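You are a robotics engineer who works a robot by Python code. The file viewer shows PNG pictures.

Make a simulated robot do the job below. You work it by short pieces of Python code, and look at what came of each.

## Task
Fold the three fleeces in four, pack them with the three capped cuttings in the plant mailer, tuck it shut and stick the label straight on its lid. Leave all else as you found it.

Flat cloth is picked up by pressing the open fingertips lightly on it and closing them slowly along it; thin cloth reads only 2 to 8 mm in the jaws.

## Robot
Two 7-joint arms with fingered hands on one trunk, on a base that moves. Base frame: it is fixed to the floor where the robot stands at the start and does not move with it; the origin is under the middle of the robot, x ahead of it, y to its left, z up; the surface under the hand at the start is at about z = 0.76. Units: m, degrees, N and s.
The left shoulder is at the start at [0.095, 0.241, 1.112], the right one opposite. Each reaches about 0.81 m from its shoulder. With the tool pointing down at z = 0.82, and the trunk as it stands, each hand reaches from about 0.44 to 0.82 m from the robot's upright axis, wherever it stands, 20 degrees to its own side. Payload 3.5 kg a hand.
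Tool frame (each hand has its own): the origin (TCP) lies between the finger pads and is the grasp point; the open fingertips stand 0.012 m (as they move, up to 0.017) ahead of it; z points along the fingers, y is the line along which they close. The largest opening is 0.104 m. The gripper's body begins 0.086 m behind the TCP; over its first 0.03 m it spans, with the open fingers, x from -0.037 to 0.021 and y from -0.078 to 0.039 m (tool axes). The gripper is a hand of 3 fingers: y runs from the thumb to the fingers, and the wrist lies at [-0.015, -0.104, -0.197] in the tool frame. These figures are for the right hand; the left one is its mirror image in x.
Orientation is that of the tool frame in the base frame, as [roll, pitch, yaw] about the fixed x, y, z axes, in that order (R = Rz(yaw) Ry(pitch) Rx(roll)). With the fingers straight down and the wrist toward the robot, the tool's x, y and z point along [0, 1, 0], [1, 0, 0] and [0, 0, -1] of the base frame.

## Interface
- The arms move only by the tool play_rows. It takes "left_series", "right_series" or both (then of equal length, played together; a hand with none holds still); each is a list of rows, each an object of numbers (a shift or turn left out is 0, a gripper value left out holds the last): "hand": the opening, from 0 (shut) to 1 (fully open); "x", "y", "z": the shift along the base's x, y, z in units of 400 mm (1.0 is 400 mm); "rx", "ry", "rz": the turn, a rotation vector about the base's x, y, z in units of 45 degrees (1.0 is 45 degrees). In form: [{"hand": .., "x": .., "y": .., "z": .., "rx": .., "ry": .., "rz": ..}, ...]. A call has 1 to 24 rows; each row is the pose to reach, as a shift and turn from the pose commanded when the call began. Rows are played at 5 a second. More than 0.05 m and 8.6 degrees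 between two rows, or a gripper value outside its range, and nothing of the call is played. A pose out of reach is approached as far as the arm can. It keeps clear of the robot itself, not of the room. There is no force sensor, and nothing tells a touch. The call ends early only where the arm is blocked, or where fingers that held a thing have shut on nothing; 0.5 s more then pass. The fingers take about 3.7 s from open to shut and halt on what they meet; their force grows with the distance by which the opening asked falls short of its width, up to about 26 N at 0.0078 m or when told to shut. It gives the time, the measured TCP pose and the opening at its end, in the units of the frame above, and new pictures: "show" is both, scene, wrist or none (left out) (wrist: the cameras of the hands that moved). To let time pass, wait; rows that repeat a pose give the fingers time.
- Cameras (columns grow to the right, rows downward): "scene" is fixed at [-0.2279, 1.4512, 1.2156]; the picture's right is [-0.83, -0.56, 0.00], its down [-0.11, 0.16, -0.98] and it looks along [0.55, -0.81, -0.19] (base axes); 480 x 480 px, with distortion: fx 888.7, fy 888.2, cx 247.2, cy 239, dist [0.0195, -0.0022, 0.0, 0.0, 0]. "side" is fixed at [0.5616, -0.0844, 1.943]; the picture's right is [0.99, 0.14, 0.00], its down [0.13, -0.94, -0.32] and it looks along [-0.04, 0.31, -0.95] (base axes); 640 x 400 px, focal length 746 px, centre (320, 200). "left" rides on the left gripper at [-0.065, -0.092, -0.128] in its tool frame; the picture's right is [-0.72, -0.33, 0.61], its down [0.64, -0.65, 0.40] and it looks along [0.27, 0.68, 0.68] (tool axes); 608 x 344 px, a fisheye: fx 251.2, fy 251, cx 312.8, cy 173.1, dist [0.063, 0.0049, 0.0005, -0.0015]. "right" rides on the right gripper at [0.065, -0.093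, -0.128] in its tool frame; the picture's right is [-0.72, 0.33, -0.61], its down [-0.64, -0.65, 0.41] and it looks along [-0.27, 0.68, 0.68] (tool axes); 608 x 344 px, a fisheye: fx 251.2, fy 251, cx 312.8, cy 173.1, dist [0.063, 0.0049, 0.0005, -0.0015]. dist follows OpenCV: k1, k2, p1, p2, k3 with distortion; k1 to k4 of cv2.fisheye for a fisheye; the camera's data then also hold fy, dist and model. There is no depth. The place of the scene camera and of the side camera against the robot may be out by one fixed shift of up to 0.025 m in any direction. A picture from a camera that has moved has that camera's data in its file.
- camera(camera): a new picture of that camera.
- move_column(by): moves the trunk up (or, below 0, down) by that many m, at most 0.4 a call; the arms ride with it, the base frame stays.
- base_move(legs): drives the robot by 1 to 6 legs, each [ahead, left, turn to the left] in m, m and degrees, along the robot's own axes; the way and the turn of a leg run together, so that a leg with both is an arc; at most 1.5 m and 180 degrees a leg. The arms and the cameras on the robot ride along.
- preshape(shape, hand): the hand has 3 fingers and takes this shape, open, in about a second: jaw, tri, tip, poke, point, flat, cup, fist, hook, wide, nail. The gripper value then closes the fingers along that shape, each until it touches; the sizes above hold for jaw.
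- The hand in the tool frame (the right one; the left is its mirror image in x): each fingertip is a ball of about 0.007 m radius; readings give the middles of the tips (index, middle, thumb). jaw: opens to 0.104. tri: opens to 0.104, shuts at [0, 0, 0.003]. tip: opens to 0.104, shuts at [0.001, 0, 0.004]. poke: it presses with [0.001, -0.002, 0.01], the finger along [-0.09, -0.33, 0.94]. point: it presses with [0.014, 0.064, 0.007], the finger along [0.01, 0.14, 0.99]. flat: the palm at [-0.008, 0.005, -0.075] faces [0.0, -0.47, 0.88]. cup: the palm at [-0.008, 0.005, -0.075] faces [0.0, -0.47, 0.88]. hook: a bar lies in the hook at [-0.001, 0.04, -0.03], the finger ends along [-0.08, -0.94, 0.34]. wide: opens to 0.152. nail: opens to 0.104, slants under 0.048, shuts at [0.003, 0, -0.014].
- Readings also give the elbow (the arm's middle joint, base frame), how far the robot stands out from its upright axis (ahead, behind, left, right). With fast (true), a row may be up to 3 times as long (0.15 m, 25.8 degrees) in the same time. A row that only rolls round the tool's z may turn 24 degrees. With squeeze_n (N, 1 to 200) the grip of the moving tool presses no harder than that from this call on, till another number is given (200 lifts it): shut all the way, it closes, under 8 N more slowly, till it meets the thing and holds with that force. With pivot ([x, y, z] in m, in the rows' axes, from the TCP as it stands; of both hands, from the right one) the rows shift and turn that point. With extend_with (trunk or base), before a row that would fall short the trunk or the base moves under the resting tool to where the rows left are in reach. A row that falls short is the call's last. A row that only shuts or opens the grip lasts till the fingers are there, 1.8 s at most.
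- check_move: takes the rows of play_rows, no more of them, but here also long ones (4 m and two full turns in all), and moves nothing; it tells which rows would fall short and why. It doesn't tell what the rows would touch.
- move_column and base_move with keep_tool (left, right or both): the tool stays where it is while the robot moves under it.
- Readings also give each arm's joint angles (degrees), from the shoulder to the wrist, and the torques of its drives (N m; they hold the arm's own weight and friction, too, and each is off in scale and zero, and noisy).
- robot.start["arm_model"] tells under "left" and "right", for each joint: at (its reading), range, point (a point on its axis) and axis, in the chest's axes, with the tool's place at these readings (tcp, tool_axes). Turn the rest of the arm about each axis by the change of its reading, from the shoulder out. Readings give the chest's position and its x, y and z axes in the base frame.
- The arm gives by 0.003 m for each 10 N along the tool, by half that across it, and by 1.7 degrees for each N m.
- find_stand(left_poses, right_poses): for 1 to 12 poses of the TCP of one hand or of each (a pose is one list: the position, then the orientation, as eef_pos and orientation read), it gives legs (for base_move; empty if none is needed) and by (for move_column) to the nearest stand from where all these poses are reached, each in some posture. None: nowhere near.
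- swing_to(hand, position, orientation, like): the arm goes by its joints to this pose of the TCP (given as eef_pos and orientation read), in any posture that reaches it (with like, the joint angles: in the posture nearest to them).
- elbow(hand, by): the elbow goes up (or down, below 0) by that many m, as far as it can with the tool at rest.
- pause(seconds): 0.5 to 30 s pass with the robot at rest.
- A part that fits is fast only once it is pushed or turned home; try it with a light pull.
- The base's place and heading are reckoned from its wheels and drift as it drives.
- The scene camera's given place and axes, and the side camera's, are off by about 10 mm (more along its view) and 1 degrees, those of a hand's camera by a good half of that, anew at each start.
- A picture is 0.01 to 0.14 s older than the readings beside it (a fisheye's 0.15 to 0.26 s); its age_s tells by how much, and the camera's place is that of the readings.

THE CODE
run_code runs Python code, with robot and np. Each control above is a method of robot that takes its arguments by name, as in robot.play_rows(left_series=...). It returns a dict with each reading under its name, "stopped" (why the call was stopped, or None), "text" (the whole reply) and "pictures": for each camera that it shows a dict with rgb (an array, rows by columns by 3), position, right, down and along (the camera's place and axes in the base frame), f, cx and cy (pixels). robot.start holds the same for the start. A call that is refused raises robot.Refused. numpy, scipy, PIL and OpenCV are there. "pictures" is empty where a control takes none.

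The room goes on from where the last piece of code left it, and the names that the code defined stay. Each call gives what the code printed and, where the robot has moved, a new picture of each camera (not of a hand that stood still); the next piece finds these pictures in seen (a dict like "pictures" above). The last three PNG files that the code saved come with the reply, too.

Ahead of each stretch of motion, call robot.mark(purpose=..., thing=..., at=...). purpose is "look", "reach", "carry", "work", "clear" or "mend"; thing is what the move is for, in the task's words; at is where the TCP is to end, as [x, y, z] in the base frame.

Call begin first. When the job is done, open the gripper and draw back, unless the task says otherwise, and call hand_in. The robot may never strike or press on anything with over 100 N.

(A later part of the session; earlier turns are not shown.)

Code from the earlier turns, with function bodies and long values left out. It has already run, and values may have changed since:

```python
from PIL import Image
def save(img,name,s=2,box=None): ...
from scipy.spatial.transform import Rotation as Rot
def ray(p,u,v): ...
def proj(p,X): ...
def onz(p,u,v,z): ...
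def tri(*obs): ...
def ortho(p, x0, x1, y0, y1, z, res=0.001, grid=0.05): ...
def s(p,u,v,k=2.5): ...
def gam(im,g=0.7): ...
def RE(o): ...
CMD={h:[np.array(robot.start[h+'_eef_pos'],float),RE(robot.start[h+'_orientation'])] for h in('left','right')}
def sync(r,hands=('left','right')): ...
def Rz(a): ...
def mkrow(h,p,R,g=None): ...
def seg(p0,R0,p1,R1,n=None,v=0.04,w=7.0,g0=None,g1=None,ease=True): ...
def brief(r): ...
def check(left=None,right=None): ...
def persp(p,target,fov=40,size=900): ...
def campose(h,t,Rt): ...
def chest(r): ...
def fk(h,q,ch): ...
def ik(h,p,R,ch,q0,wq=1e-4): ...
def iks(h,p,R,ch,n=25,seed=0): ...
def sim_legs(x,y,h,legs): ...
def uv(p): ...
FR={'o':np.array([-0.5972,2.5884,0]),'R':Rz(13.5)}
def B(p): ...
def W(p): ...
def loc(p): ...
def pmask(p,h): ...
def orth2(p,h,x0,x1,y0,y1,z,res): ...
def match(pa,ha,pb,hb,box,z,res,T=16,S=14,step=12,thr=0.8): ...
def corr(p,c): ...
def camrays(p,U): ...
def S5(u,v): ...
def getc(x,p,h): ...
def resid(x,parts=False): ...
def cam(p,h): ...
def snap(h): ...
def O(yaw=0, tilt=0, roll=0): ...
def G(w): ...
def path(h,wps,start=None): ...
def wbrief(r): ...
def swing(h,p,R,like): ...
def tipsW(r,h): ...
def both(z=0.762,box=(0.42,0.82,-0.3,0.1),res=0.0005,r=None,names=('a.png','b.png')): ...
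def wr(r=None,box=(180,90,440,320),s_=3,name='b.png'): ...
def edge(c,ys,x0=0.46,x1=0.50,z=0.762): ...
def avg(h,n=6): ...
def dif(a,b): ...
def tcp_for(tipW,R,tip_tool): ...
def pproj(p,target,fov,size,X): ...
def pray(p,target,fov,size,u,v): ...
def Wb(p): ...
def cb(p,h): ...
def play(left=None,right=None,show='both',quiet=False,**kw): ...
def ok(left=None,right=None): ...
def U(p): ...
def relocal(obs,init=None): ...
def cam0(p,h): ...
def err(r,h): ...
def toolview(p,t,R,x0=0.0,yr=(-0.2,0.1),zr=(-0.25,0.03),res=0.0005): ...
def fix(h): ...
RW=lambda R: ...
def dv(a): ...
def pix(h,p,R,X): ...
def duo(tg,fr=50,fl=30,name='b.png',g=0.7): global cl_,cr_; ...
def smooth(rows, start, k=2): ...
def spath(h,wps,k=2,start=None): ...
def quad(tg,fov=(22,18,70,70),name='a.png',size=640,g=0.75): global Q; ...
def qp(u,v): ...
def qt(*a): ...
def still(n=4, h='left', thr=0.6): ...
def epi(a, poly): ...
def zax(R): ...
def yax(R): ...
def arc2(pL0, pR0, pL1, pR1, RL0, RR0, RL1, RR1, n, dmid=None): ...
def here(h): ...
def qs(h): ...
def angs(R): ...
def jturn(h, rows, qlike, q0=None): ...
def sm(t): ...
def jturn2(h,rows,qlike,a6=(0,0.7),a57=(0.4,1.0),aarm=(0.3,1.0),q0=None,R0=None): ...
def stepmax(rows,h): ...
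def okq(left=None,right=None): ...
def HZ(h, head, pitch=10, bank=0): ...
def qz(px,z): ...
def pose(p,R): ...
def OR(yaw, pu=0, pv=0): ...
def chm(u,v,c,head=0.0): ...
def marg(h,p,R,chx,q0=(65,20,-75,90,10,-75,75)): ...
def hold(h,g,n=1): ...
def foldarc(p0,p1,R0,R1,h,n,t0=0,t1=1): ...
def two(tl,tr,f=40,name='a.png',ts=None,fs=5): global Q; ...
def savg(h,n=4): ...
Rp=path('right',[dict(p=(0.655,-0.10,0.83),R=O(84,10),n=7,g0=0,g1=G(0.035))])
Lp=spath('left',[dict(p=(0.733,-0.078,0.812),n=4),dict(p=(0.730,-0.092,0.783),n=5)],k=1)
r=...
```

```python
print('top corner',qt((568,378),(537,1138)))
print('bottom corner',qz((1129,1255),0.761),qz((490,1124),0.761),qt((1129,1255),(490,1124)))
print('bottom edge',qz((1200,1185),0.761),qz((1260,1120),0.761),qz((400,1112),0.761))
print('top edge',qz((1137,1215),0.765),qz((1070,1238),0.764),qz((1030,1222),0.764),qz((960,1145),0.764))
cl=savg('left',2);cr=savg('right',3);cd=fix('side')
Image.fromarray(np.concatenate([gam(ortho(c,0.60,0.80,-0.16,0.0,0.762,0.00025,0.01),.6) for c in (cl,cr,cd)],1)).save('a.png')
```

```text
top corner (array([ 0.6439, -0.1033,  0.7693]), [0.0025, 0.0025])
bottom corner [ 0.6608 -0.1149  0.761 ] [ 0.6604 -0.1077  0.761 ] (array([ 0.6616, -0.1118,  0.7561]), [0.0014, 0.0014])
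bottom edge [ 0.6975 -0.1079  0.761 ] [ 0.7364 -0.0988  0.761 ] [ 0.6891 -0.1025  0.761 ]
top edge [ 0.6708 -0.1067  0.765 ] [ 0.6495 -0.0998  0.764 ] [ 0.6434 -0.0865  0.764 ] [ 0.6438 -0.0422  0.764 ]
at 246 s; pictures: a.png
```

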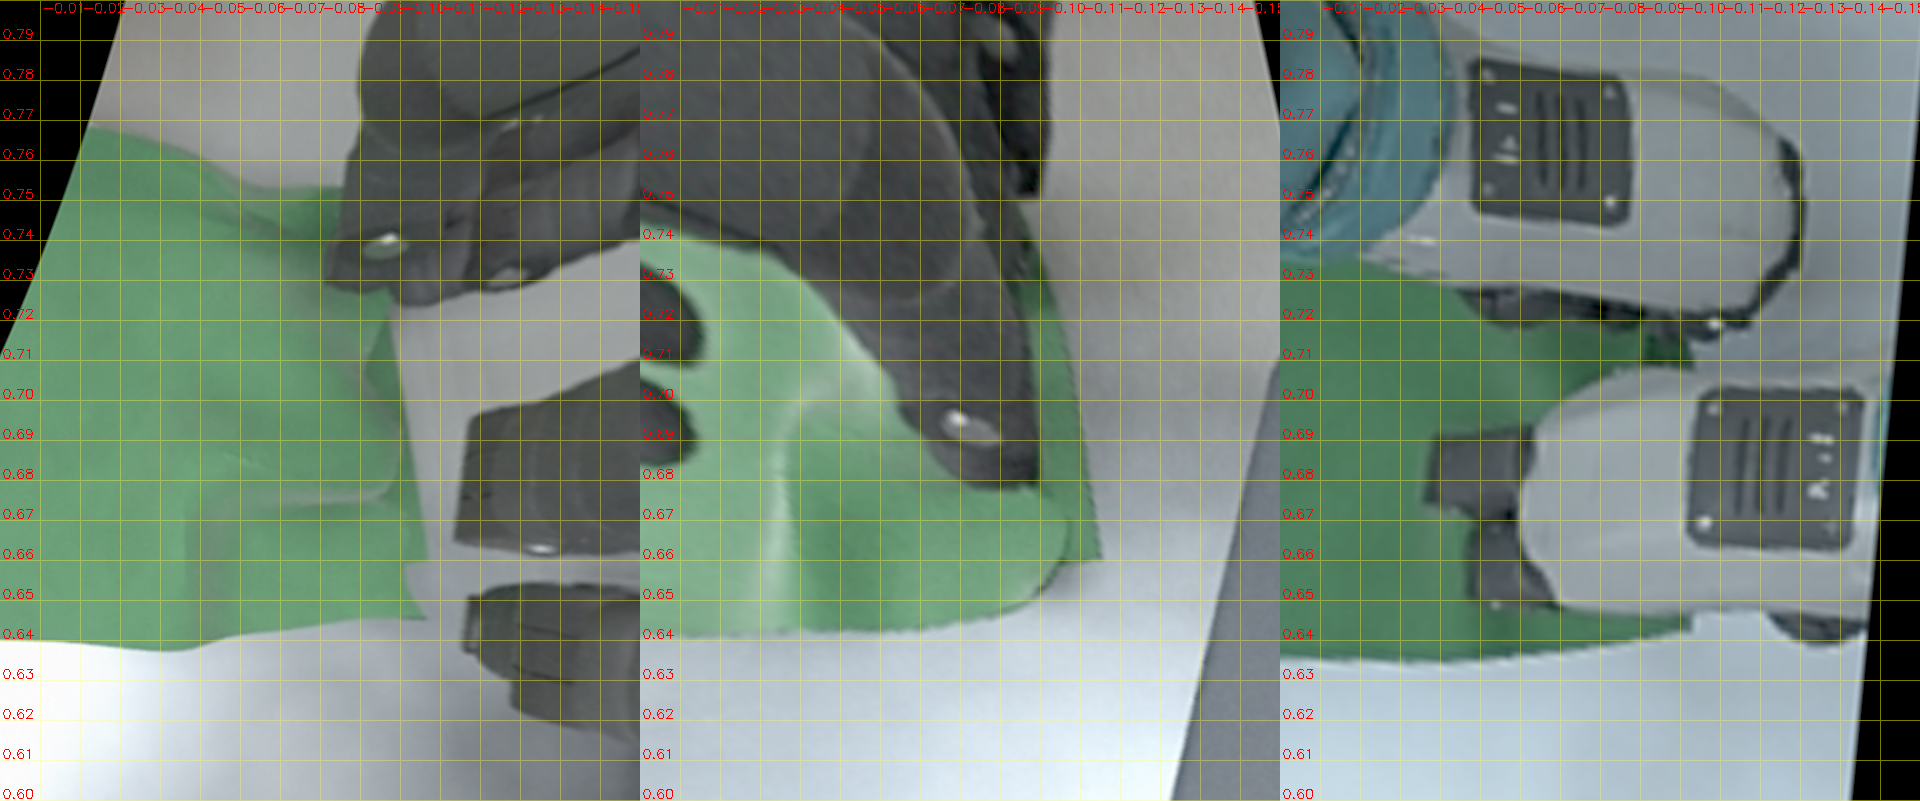

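```python
def OL(yaw,tilt,pu=0,pv=0): return FR['R']*Rot.from_euler('x',pv,degrees=True)*Rot.from_euler('y',-pu,degrees=True)*FR['R'].inv()*O(yaw,tilt)
gR=np.array([0.675,-0.0975,0.7705]); RRp=OL(90,6,6)
robot.mark(purpose='mend',thing='green fleece',at=list(B(gR)))
Rp=spath('right',[dict(p=gR+[-0.003,0,0.02],R=RRp,n=4),dict(p=gR,n=4,ease=True)],k=1)
Lp=path('left',[dict(p=(0.743,-0.092,0.784),n=4)])
if ok(Lp,Rp):
    r=play(Lp,Rp,show='none',quiet=True); wbrief(r); print(tipsW(r,'right'))
    two(gR,gR,50,fs=6,ts=gR+[0.02,0,0])
```

```text
left W [ 0.7426 -0.0917  0.783 ] err [-0.0005  0.0002 -0.001 ] w 0.0 tips [[-0.0065, 0.004, 0.0041], [0.0079, 0.0012, 0.0036], [-0.0029, -0.0093, 0.0035]] tq [15.27, -1.72, 4.85, 0.18, 0.33, -0.32, 0.03] elb [0.6  0.22 1.07]
  right W [ 0.6753 -0.0975  0.7748] err [0.0003 0.0001 0.0043] w 0.0361 tips [[0.0055, 0.0238, 0.0035], [-0.0113, 0.0246, 0.0047], [-0.0006, -0.0248, 0.0028]] tq [6.01, 2.29, 2.2, 0.95, -0.35, 0.08, -0.12] elb [ 0.48 -0.42  0.99]
[[ 0.67   -0.0734  0.7731]
 [ 0.6868 -0.0725  0.7737]
 [ 0.6765 -0.1219  0.7697]]
at 248 s; pictures: scene, right, left, side, a.png
```

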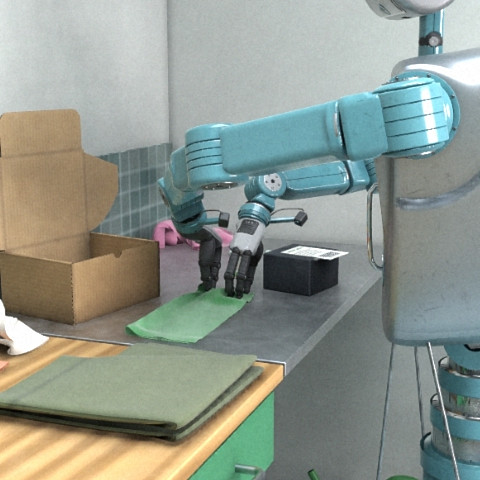

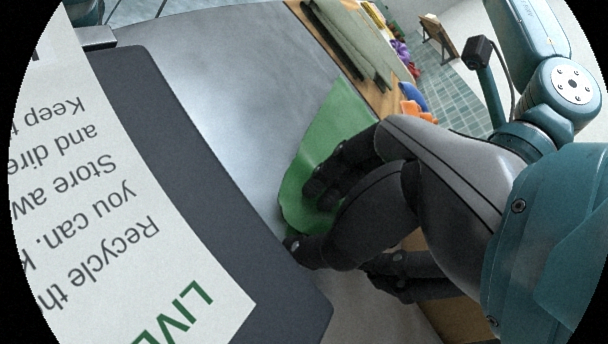

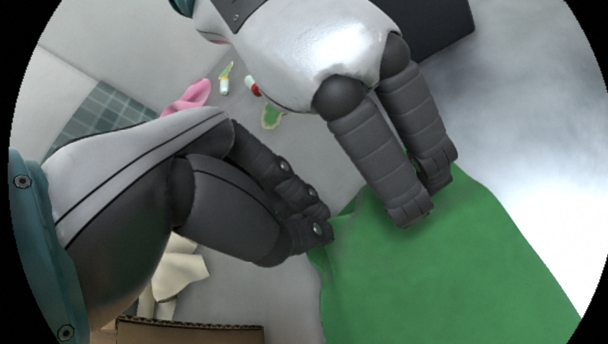

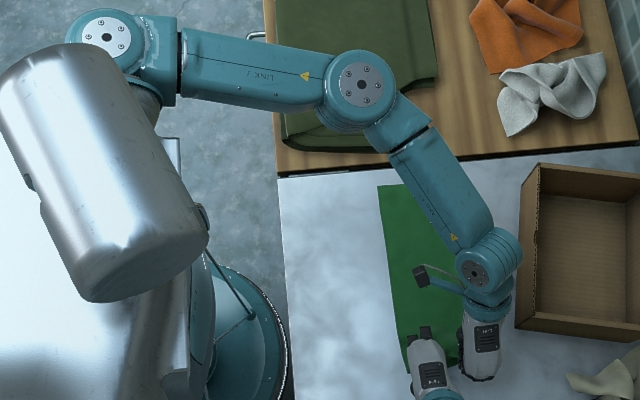

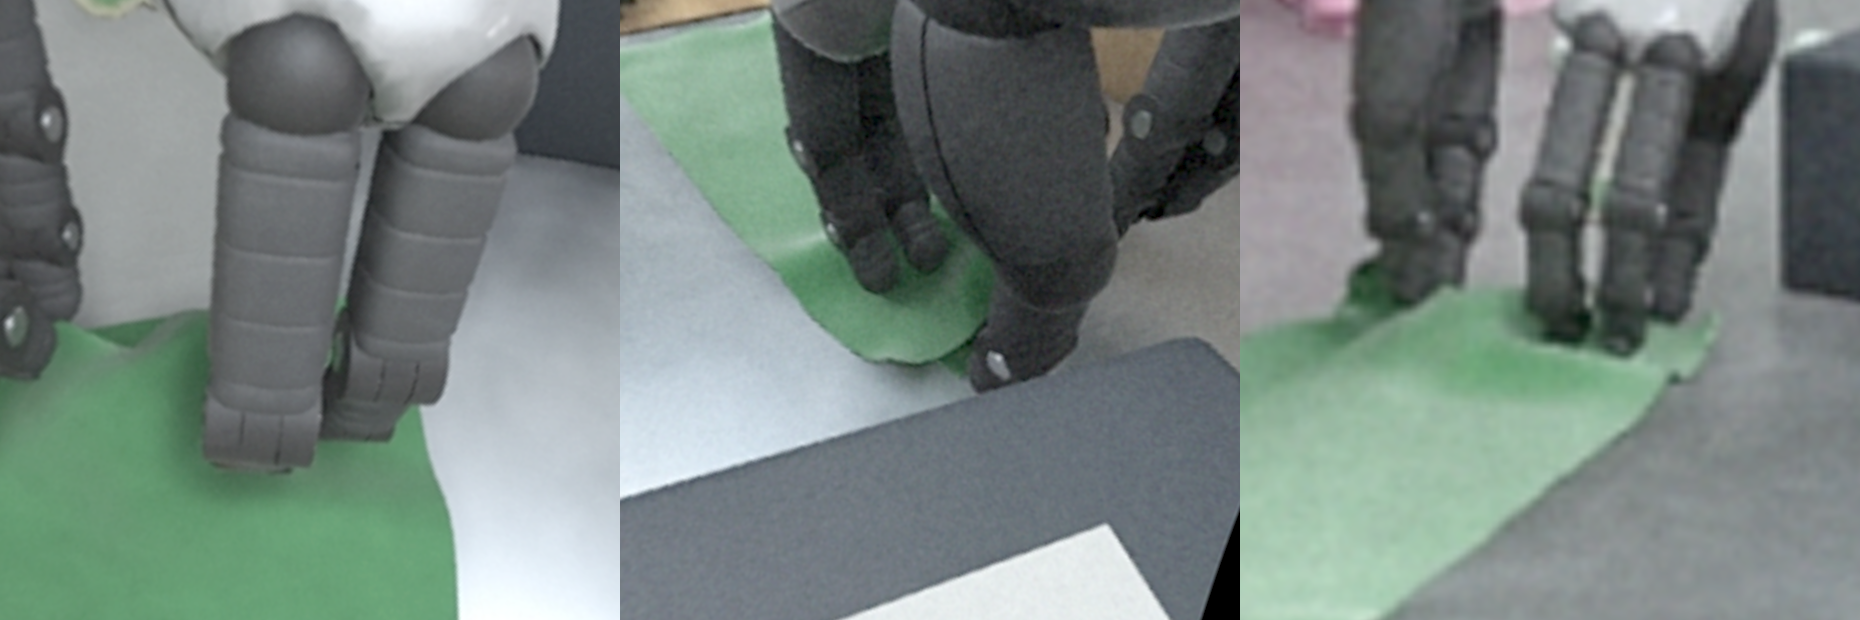

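```python
RRp=OL(90,2.5,4)
Rp=path('right',[dict(p=(0.675,-0.0975,0.7718),R=RRp,n=1),dict(p=(0.675,-0.091,0.7718),n=4,g0=G(0.035),g1=G(0.016),ease=False)])
r=play(None,Rp,show='none',quiet=True,squeeze_n=12); wbrief(r); print(tipsW(r,'right'))
two(gR,gR,45,fs=5,ts=gR+[0.02,0,0])
```

```text
left W [ 0.743  -0.0918  0.783 ] err [-0.      0.0002 -0.001 ] w 0.0 tips [[-0.0065, 0.004, 0.0041], [0.0079, 0.0012, 0.0036], [-0.0029, -0.0093, 0.0035]] tq [15.42, -1.22, 4.91, 0.17, 0.31, -0.33, 0.03] elb [0.6  0.22 1.07]
  right W [ 0.6752 -0.0908  0.7717] err [ 0.0001  0.0003 -0.0001] w 0.0189 tips [[0.0051, 0.0113, 0.0024], [-0.0101, 0.0121, 0.0019], [0.0006, -0.0049, 0.0005]] tq [8.68, 3.03, 4.33, 3.07, 0.33, 0.01, 0.05] elb [ 0.49 -0.41  0.99]
[[ 0.6702 -0.0794  0.7695]
 [ 0.6853 -0.0785  0.7711]
 [ 0.6747 -0.0956  0.7709]]
at 250 s; pictures: scene, right, side, a.png
```

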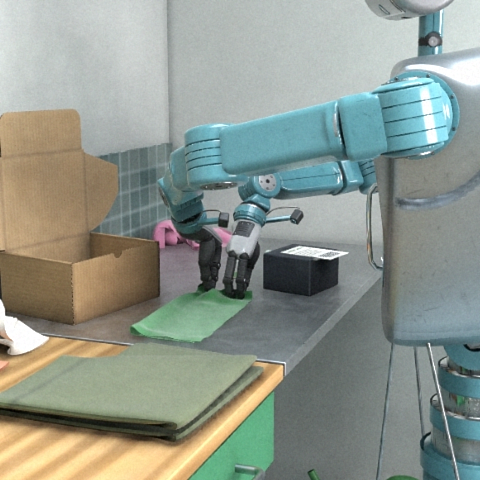

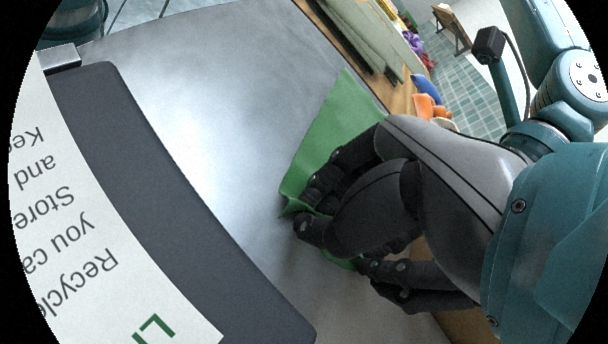

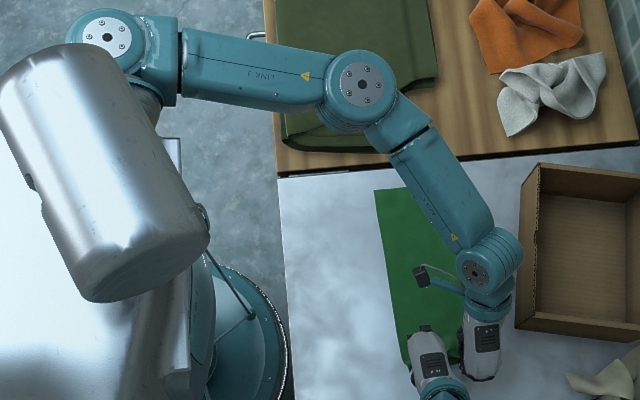

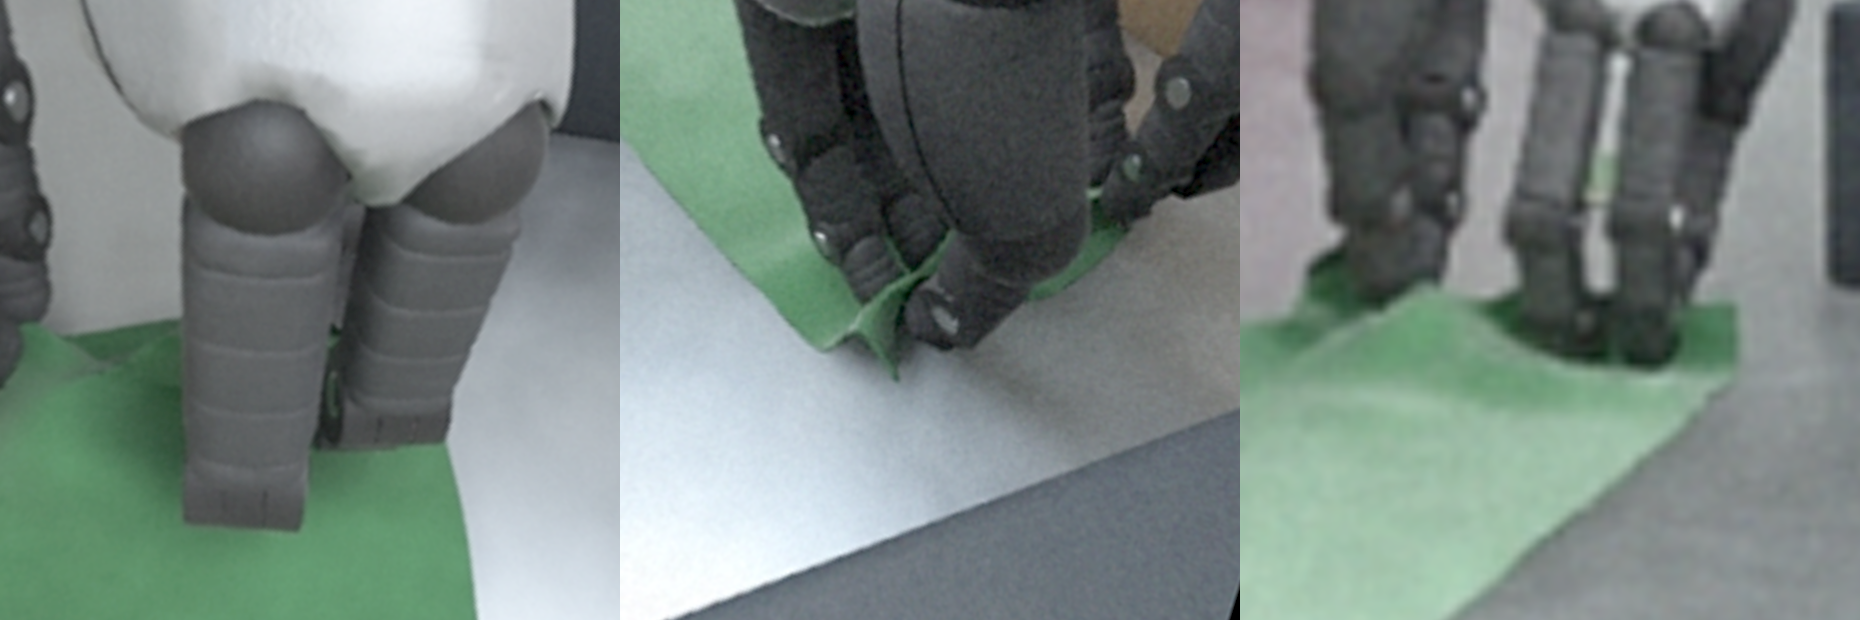

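```python
r=play(None,hold('right',0.0,2),show='none',quiet=True,squeeze_n=12); wbrief(r)
robot.mark(purpose='work',thing='green fleece',at=list(B(np.array([0.67,0.17,0.79]))))
Lp=path('left',[dict(p=(0.75,-0.078,0.812),n=5)]);Rp=path('right',[dict(p=(0.673,-0.078,0.812),n=5)])
r=play(Lp,Rp,show='none',quiet=True); wbrief(r)
two(here('left')+[-0.01,0,-0.015],here('right')+[0.01,0,-0.015],50,fs=6)
```

```text
left W [ 0.7429 -0.0917  0.7829] err [-0.0002  0.0002 -0.0011] w 0.0 tips [[-0.0065, 0.004, 0.0041], [0.0079, 0.0012, 0.0036], [-0.0029, -0.0093, 0.0035]] tq [15.77, -1.48, 4.85, 0.32, 0.3, -0.33, 0.04] elb [0.6  0.22 1.07]
  right W [ 0.6749 -0.0905  0.7724] err [-0.0002  0.0005  0.0006] w 0.0134 tips [[0.0055, 0.0096, 0.0034], [-0.0109, 0.011, 0.002], [0.0006, -0.0049, 0.0005]] tq [8.7, 2.95, 4.41, 1.95, 0.09, -0.03, -0.01] elb [ 0.49 -0.41  0.99]
  left W [ 0.7499 -0.0782  0.8108] err [-0.     -0.0002 -0.0012] w 0.0 tips [[-0.0065, 0.004, 0.0041], [0.0079, 0.0012, 0.0036], [-0.0029, -0.0093, 0.0035]] tq [16.54, -0.95, 5.07, -0.54, 0.03, -0.5, -0.07] elb [0.6  0.24 1.08]
  right W [ 0.6737 -0.0777  0.8114] err [ 0.0007  0.0004 -0.0006] w 0.0065 tips [[0.0063, 0.01, 0.0049], [-0.0111, 0.0087, 0.003], [-0.0002, -0.0078, 0.0023]] tq [10.22, 1.08, 5.53, 3.16, 0.81, 0.2, 0.1] elb [ 0.5  -0.41  1.  ]
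at 252 s; pictures: scene, right, left, side, a.png
```

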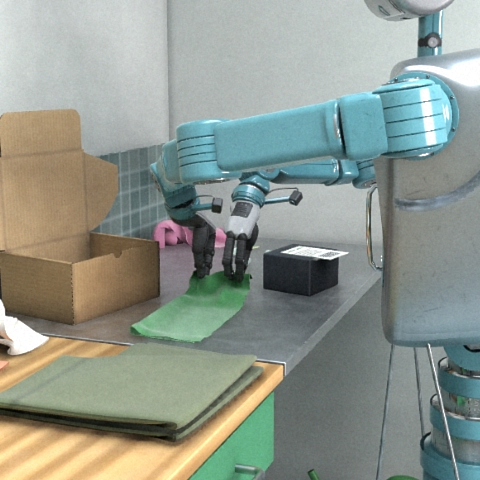

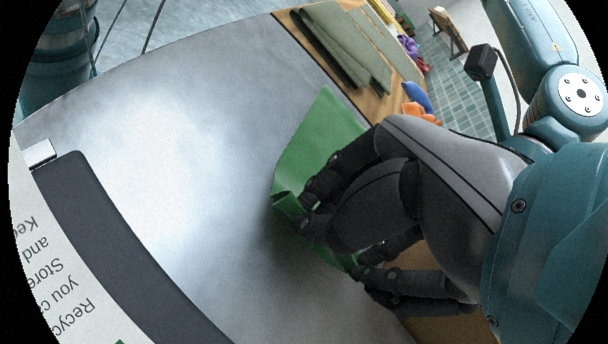

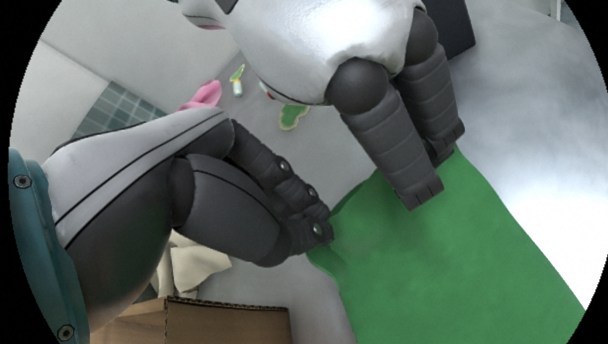

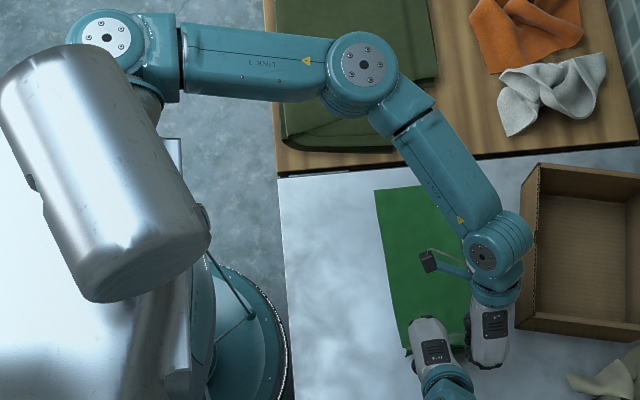

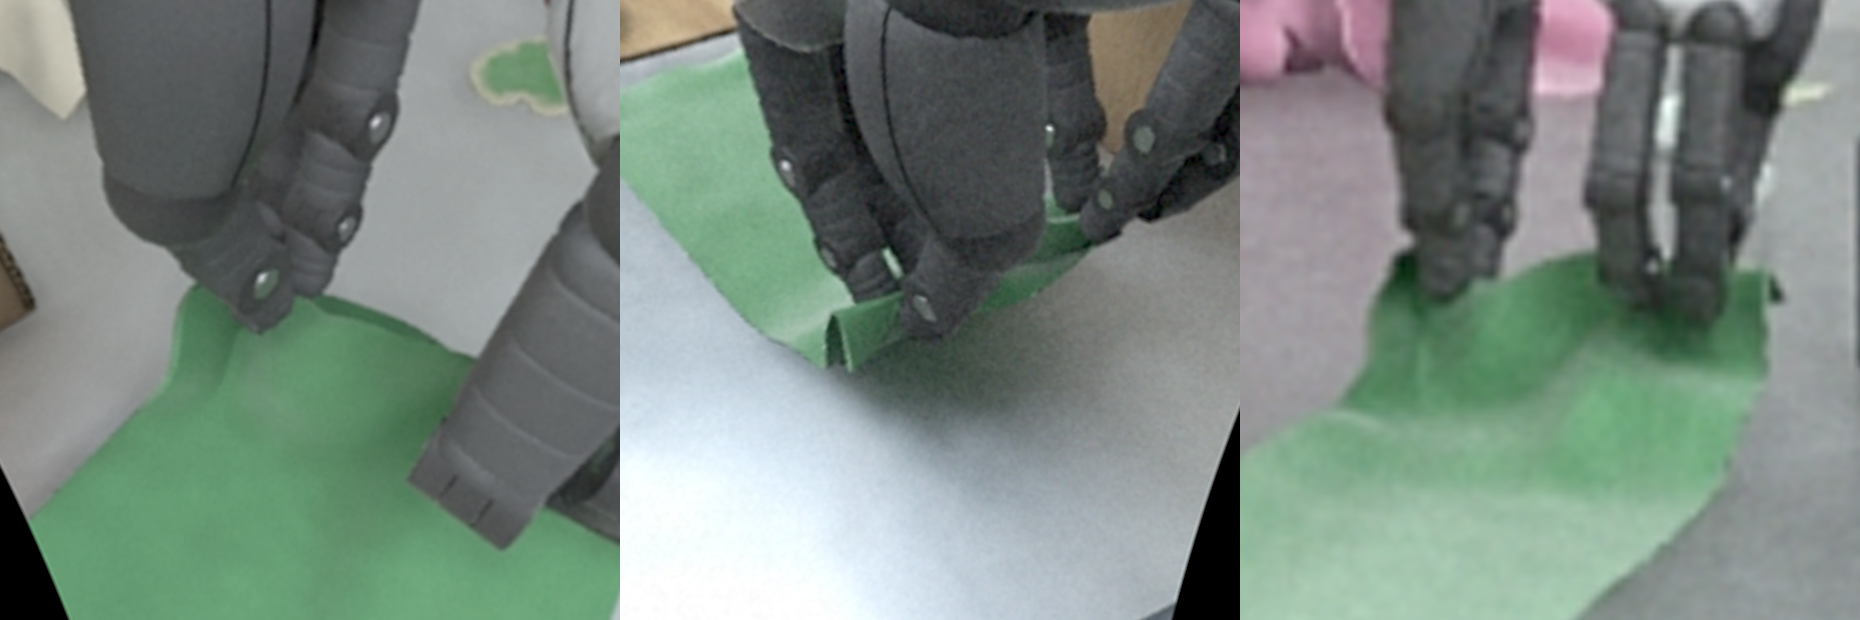

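```python
cd=fix('side');cr=snap('right');cs=fix('scene')
Image.fromarray(np.concatenate([gam(ortho(c,0.60,0.82,0.0,0.25,0.764,0.0004,0.02),.7) for c in (cd,cr,cs)],1)).save('b.png')
pL=here('left');pR=here('right')
eL=np.array([0.742,0.160,0.792]); eR=np.array([0.667,0.152,0.792])
RL1=O(-90,8); RR1=O(88,-8)
Lp=foldarc(pL,eL,CMD['left'][1],RL1,0.085,14,0,0.8); Rp=foldarc(pR,eR,CMD['right'][1],RR1,0.085,14,0,0.8)
print([np.round(W(q[0]),3) for q in Rp[::2]])
print(okq(foldarc(pL,eL,CMD['left'][1],RL1,0.085,14),foldarc(pR,eR,CMD['right'][1],RR1,0.085,14)))
```

```text
[array([ 0.673, -0.069,  0.824]), array([ 0.672, -0.047,  0.847]), array([ 0.671, -0.02 ,  0.866]), array([0.671, 0.01 , 0.88 ]), array([0.67 , 0.041, 0.886]), array([0.669, 0.072, 0.871]), array([0.668, 0.101, 0.851])]
(True, '')
at 252 s; pictures: scene, side, b.png
```

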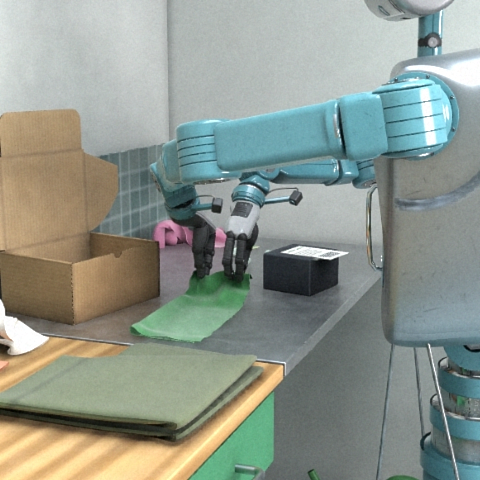

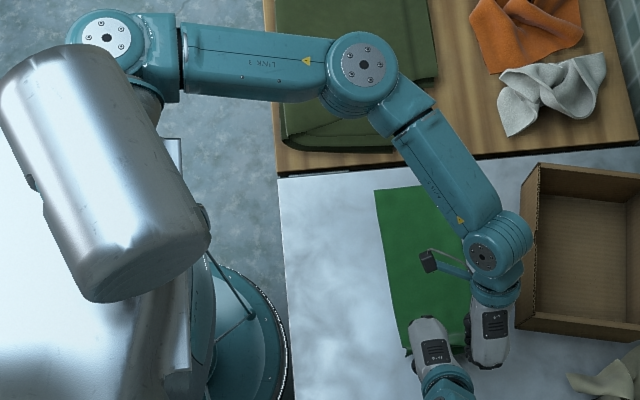

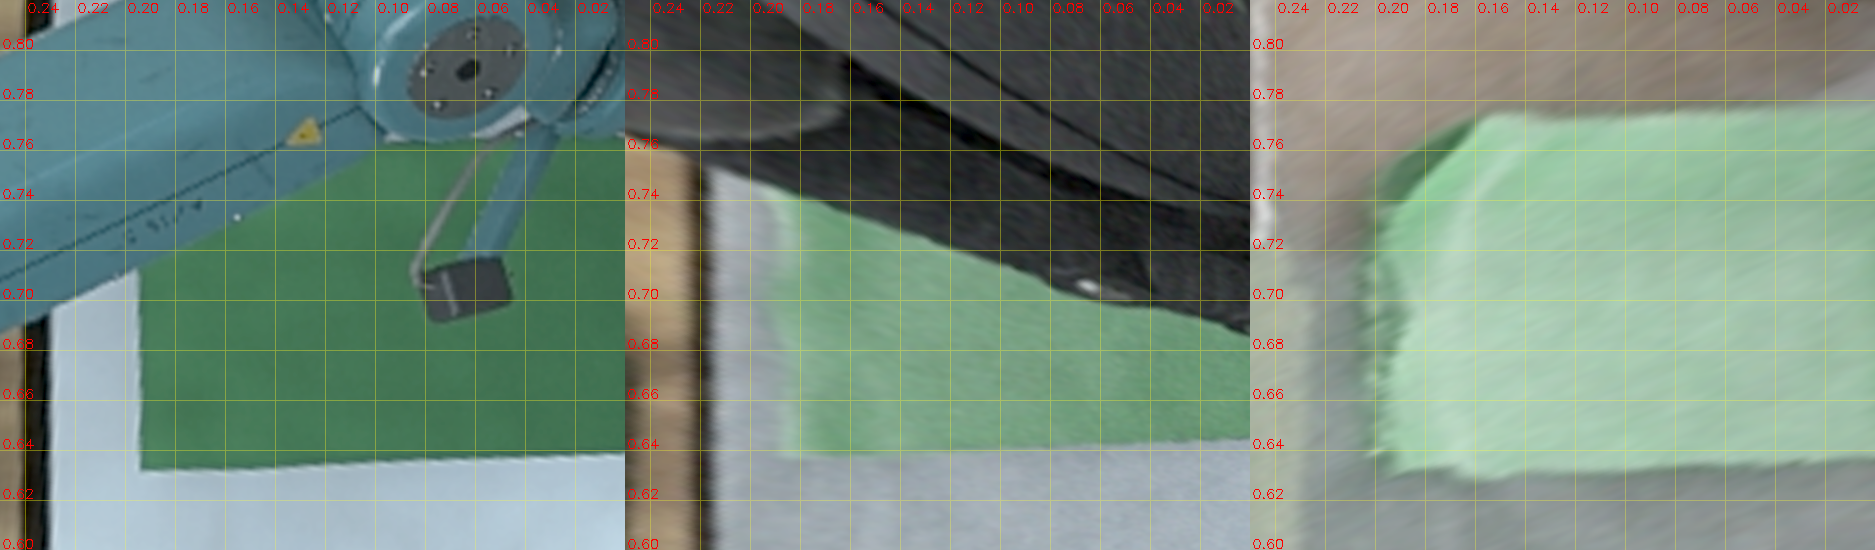

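```python
eL=np.array([0.742,0.160,0.790]); eR=np.array([0.667,0.153,0.788])
Lp=foldarc(pL,eL,CMD['left'][1],RL1,0.085,18); Rp=foldarc(pR,eR,CMD['right'][1],RR1,0.085,18)
robot.mark(purpose='work',thing='green fleece',at=list(B(eR)))
r=play(Lp,Rp,show='none',quiet=True); wbrief(r); print(qs('left'),qs('right'))
quad(np.array([0.70,0.14,0.775]),fov=(9,14,75,75),size=700,g=0.6)
```

```text
left W [0.7418 0.1596 0.7888] err [-0.0001 -0.0004 -0.0012] w 0.0 tips [[-0.0065, 0.004, 0.0041], [0.0079, 0.0012, 0.0036], [-0.0029, -0.0093, 0.0035]] tq [14.83, 1.96, 5.22, 0.74, 0.16, -0.44, 0.0] elb [0.53 0.44 1.05]
  right W [0.6675 0.1529 0.7873] err [ 0.0005 -0.     -0.0007] w 0.0056 tips [[0.0055, 0.0091, 0.0034], [-0.0111, 0.0087, 0.003], [-0.0002, -0.0078, 0.0023]] tq [11.4, -3.46, 4.91, 3.43, 0.49, 0.18, 0.12] elb [ 0.57 -0.18  1.  ]
[ 80.7  40.3 -89.2  78.8 -59.2  52.2 108.7] [ 72.4  -0.9 -78.1  75.3  67.4 -65.6 -16.7]
at 256 s; pictures: scene, right, left, side, a.png
```

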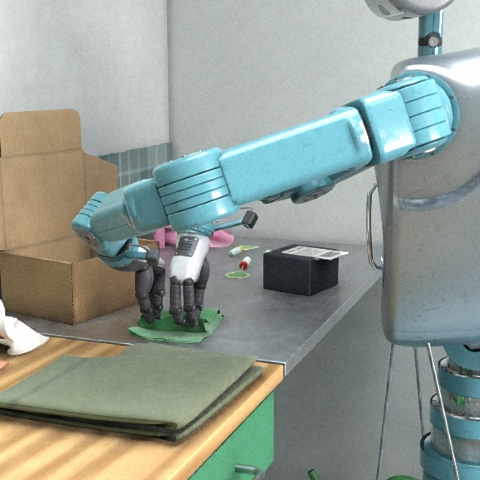

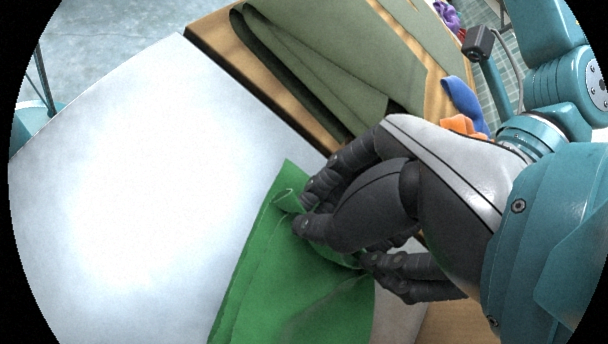

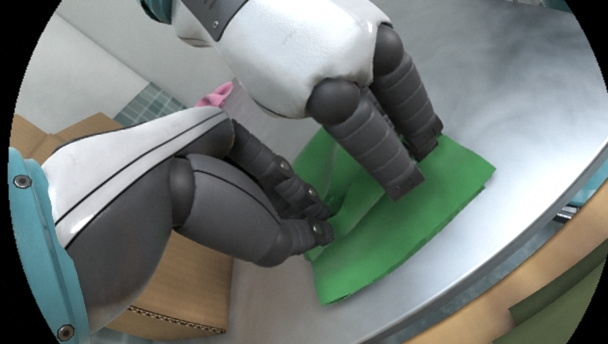

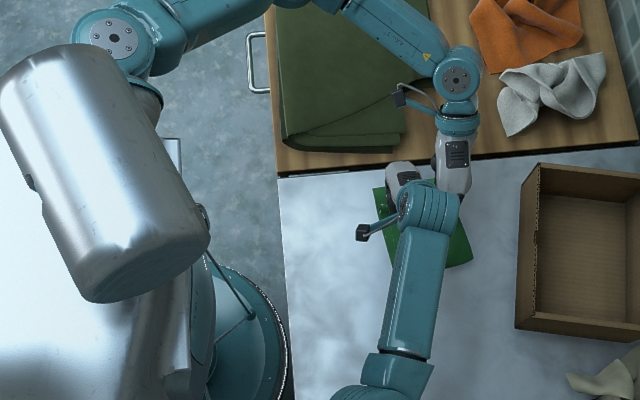

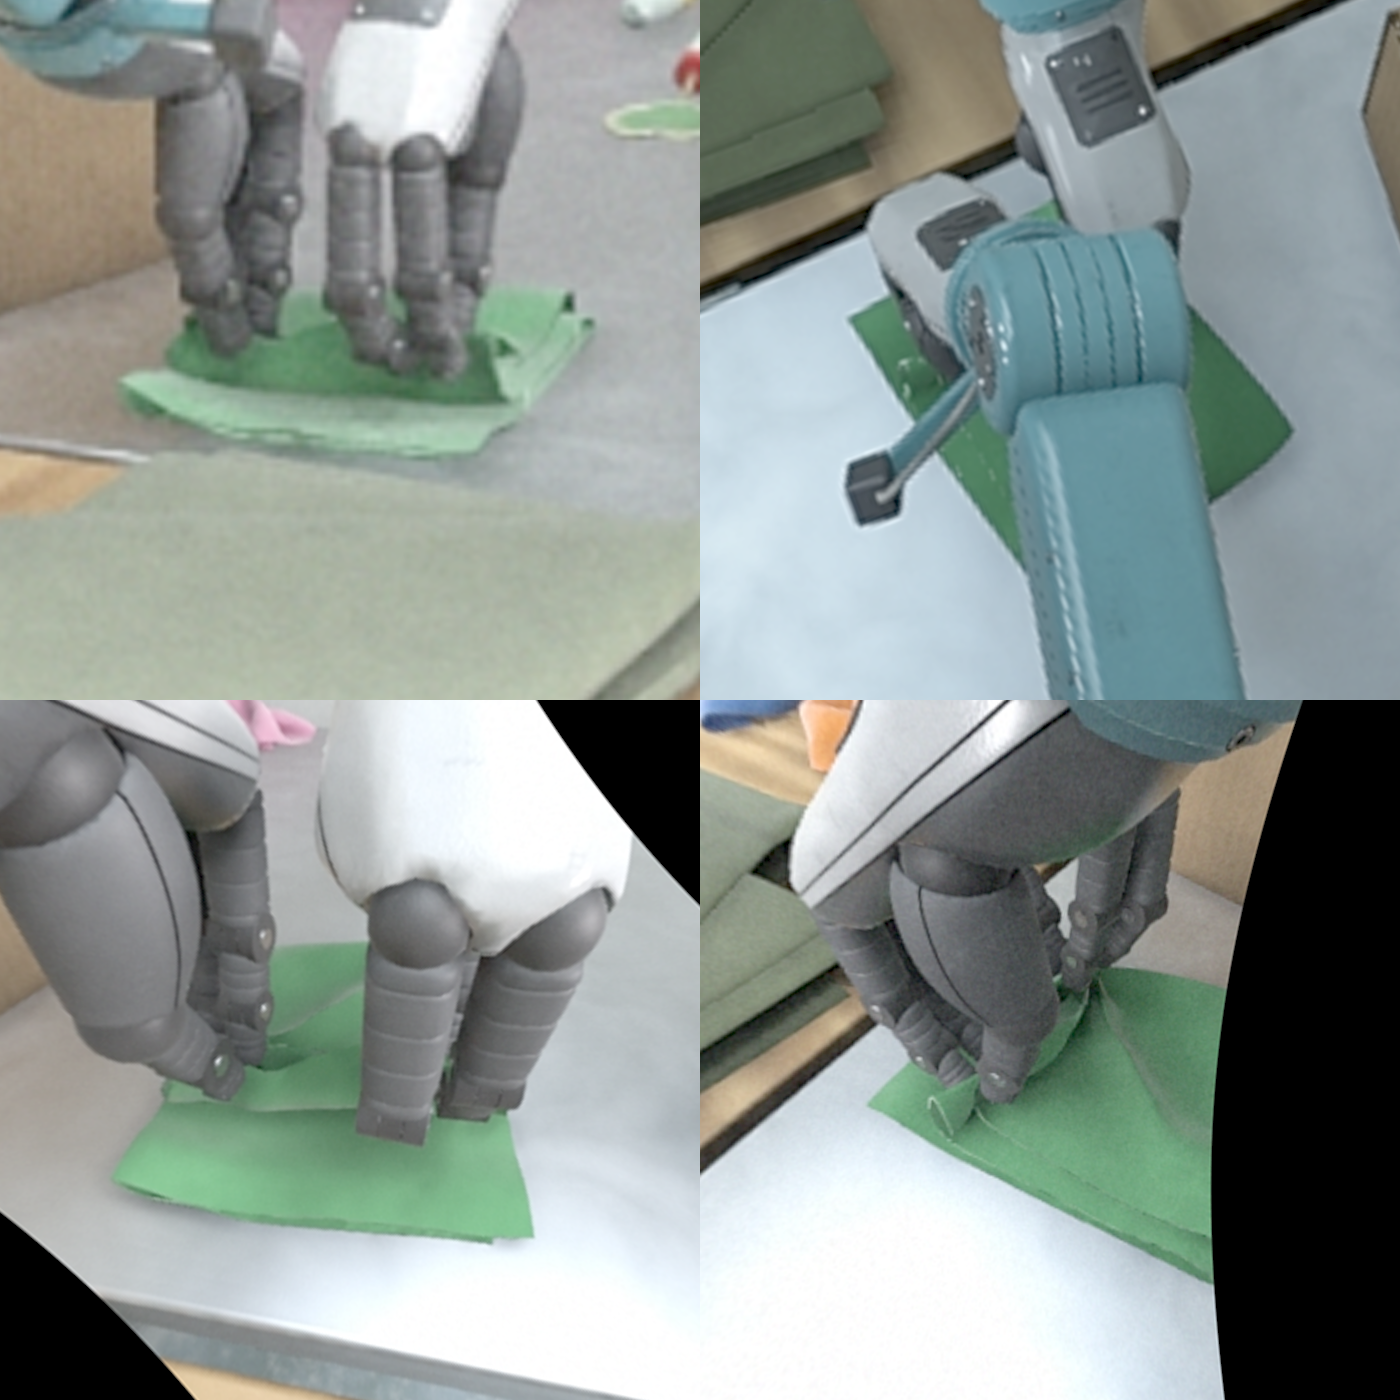

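```python
robot.mark(purpose='clear',thing='green fleece',at=list(B(eR+[0,0.05,0.06])))
Lp=path('left',[dict(p=eL+[0,0.010,0.0],n=5,g0=0.0,g1=G(0.022),ease=False)])
Rp=path('right',[dict(p=eR+[0,0.008,0.0],n=5,g0=0.03,g1=G(0.024),ease=False)])
r=play(Lp,Rp,show='none',quiet=True); wbrief(r)
quad(np.array([0.70,0.15,0.775]),fov=(8,14,65,65),size=700,g=0.6)
```

```text
left W [0.7423 0.1704 0.7884] err [ 0.0002  0.0004 -0.0016] w 0.0212 tips [[-0.0063, 0.0179, 0.0042], [0.0114, 0.0177, 0.0041], [0.0003, -0.0189, 0.0031]] tq [14.79, 1.43, 5.55, 1.53, 0.55, -0.1, 0.08] elb [0.53 0.44 1.05]
  right W [0.6672 0.1608 0.787 ] err [ 0.0002 -0.0001 -0.001 ] w 0.0235 tips [[0.0062, 0.0189, 0.0042], [-0.0109, 0.0192, 0.0035], [0.0, -0.0199, 0.0037]] tq [11.79, -3.1, 6.1, 2.5, 0.25, 0.33, 0.02] elb [ 0.58 -0.18  1.01]
at 258 s; pictures: scene, right, left, side, a.png
```

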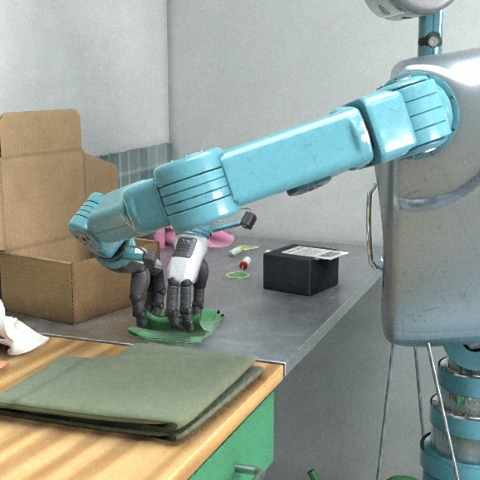

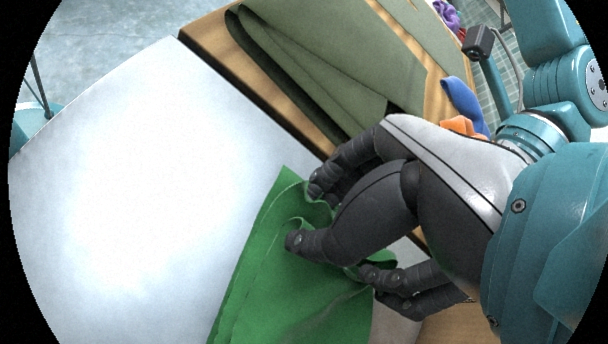

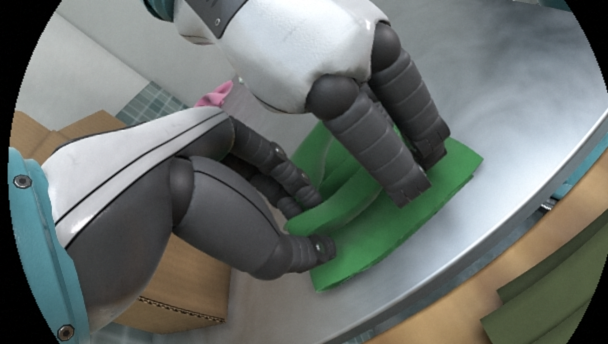

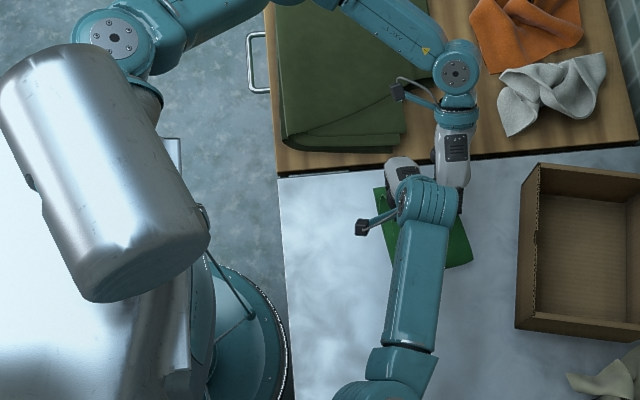

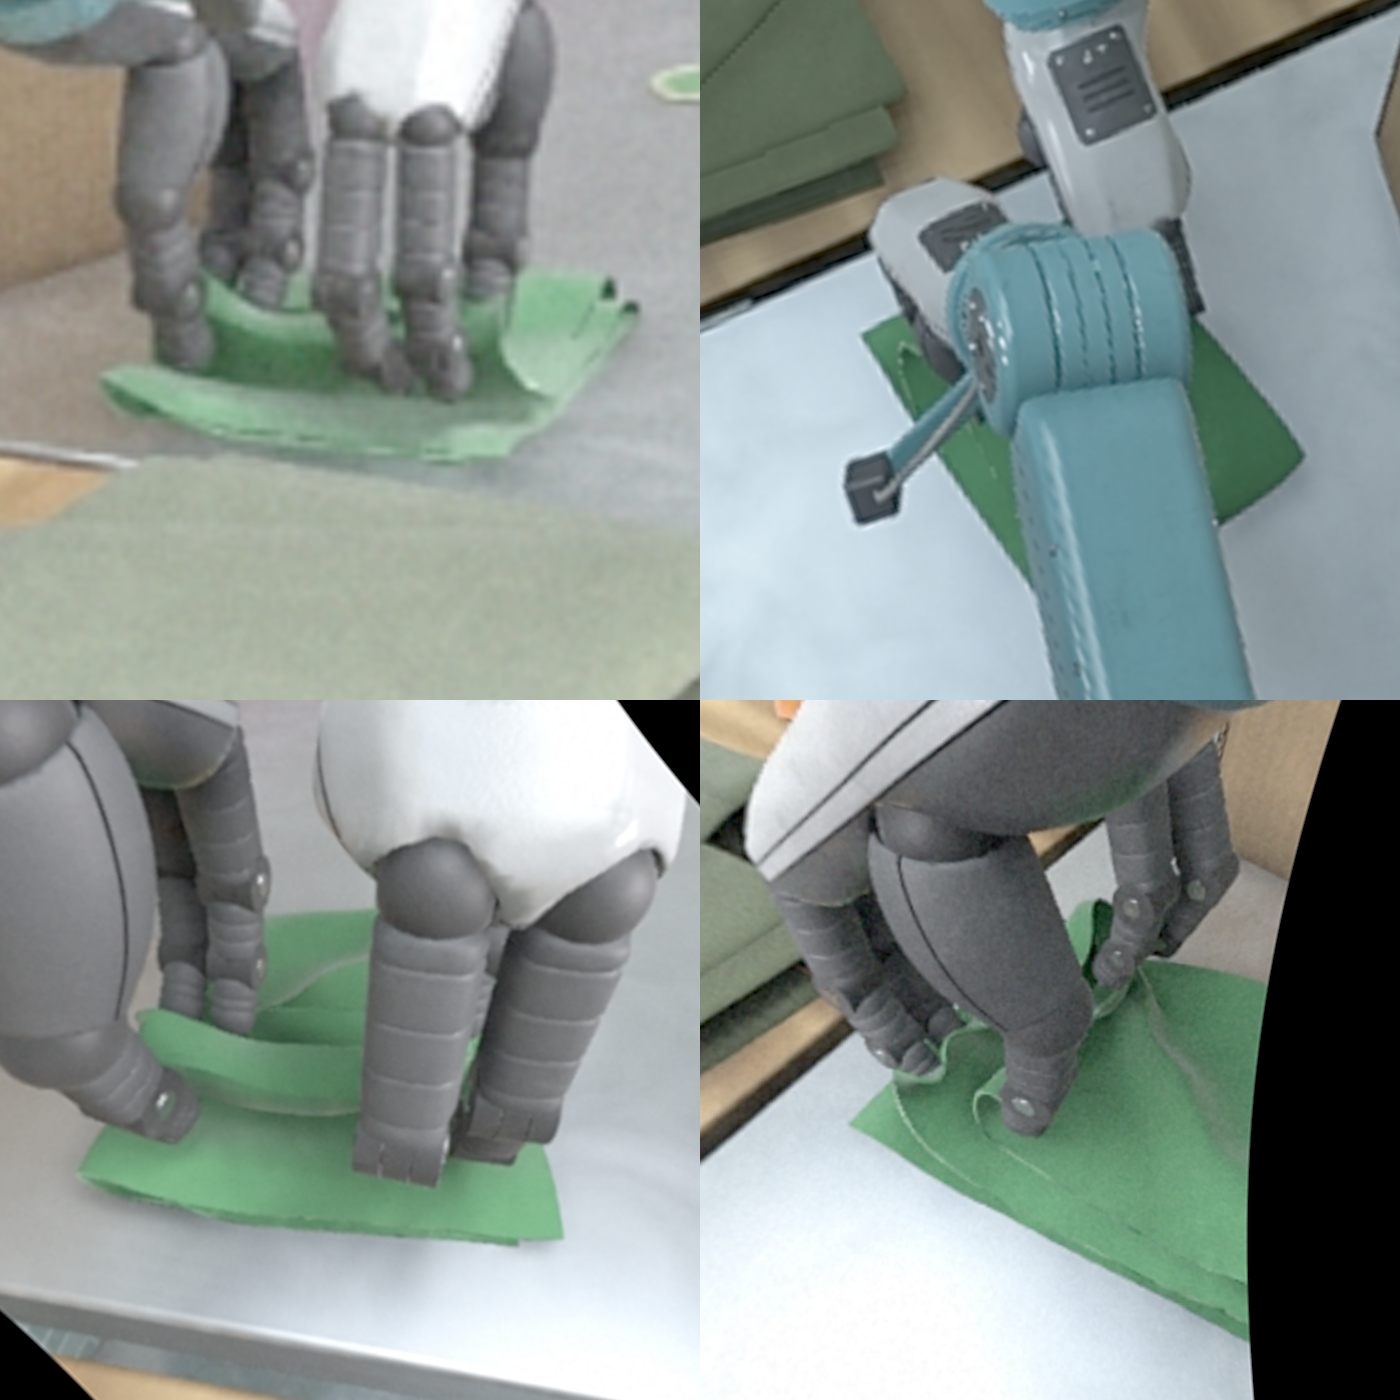

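```python
Lp=spath('left',[dict(p=eL+[0,0.050,-0.002],n=4),dict(p=eL+[0,0.062,0.04],n=3),dict(p=(0.73,0.20,0.86),R=O(-88,0),n=4),dict(p=(0.69,0.16,0.86),n=7,g0=G(0.022),g1=G(0.05))],k=1)
Rp=spath('right',[dict(p=eR+[0,0.052,-0.003],n=4),dict(p=eR+[0,0.060,0.04],n=3),dict(p=(0.655,0.12,0.88),R=O(75,0),n=4),dict(p=(0.74,-0.10,0.94),R=O(35,5),n=7)],k=1)
print(stepmax(Rp,'right'))
if ok(Lp,Rp):
    r=play(Lp,Rp,show='none',quiet=True); wbrief(r); print(qs('left'),qs('right'))
    quad(np.array([0.70,0.12,0.775]),fov=(9,14,75,50),size=700,g=0.6)
    cr=savg('right',3); cd=fix('side')
    Image.fromarray(np.concatenate([gam(persp(cr,[0.95,-0.17,0.78],45,800),.7),gam(persp(cd,[0.95,-0.13,0.78],12,800),.7)],1)).save('b.png')
```

```text
(5.8, np.float64(0.035))
  left W [0.6903 0.16   0.8586] err [ 0.0003  0.0001 -0.0014] w 0.0483 tips [[-0.0056, 0.0313, 0.0044], [0.0119, 0.0317, 0.0039], [0.0003, -0.032, 0.0027]] tq [13.33, -0.1, 5.88, 0.93, 0.41, -0.32, 0.06] elb [0.52 0.47 1.1 ]
  right W [ 0.7402 -0.1004  0.9394] err [ 0.0003 -0.0003 -0.0006] w 0.0235 tips [[0.0062, 0.0189, 0.0042], [-0.0109, 0.0192, 0.0035], [0.0, -0.0199, 0.0037]] tq [11.37, 0.25, 6.02, 1.17, -0.09, 0.4, 0.0] elb [ 0.52 -0.43  1.08]
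[ 92.5  48.6 -93.5 102.8 -72.4  52.3 136.1] [ 84.7  49.4 -71.8 118.9  60.1 -64.7  36.2]
at 262 s; pictures: scene, right, left, side, a.png, b.png
```

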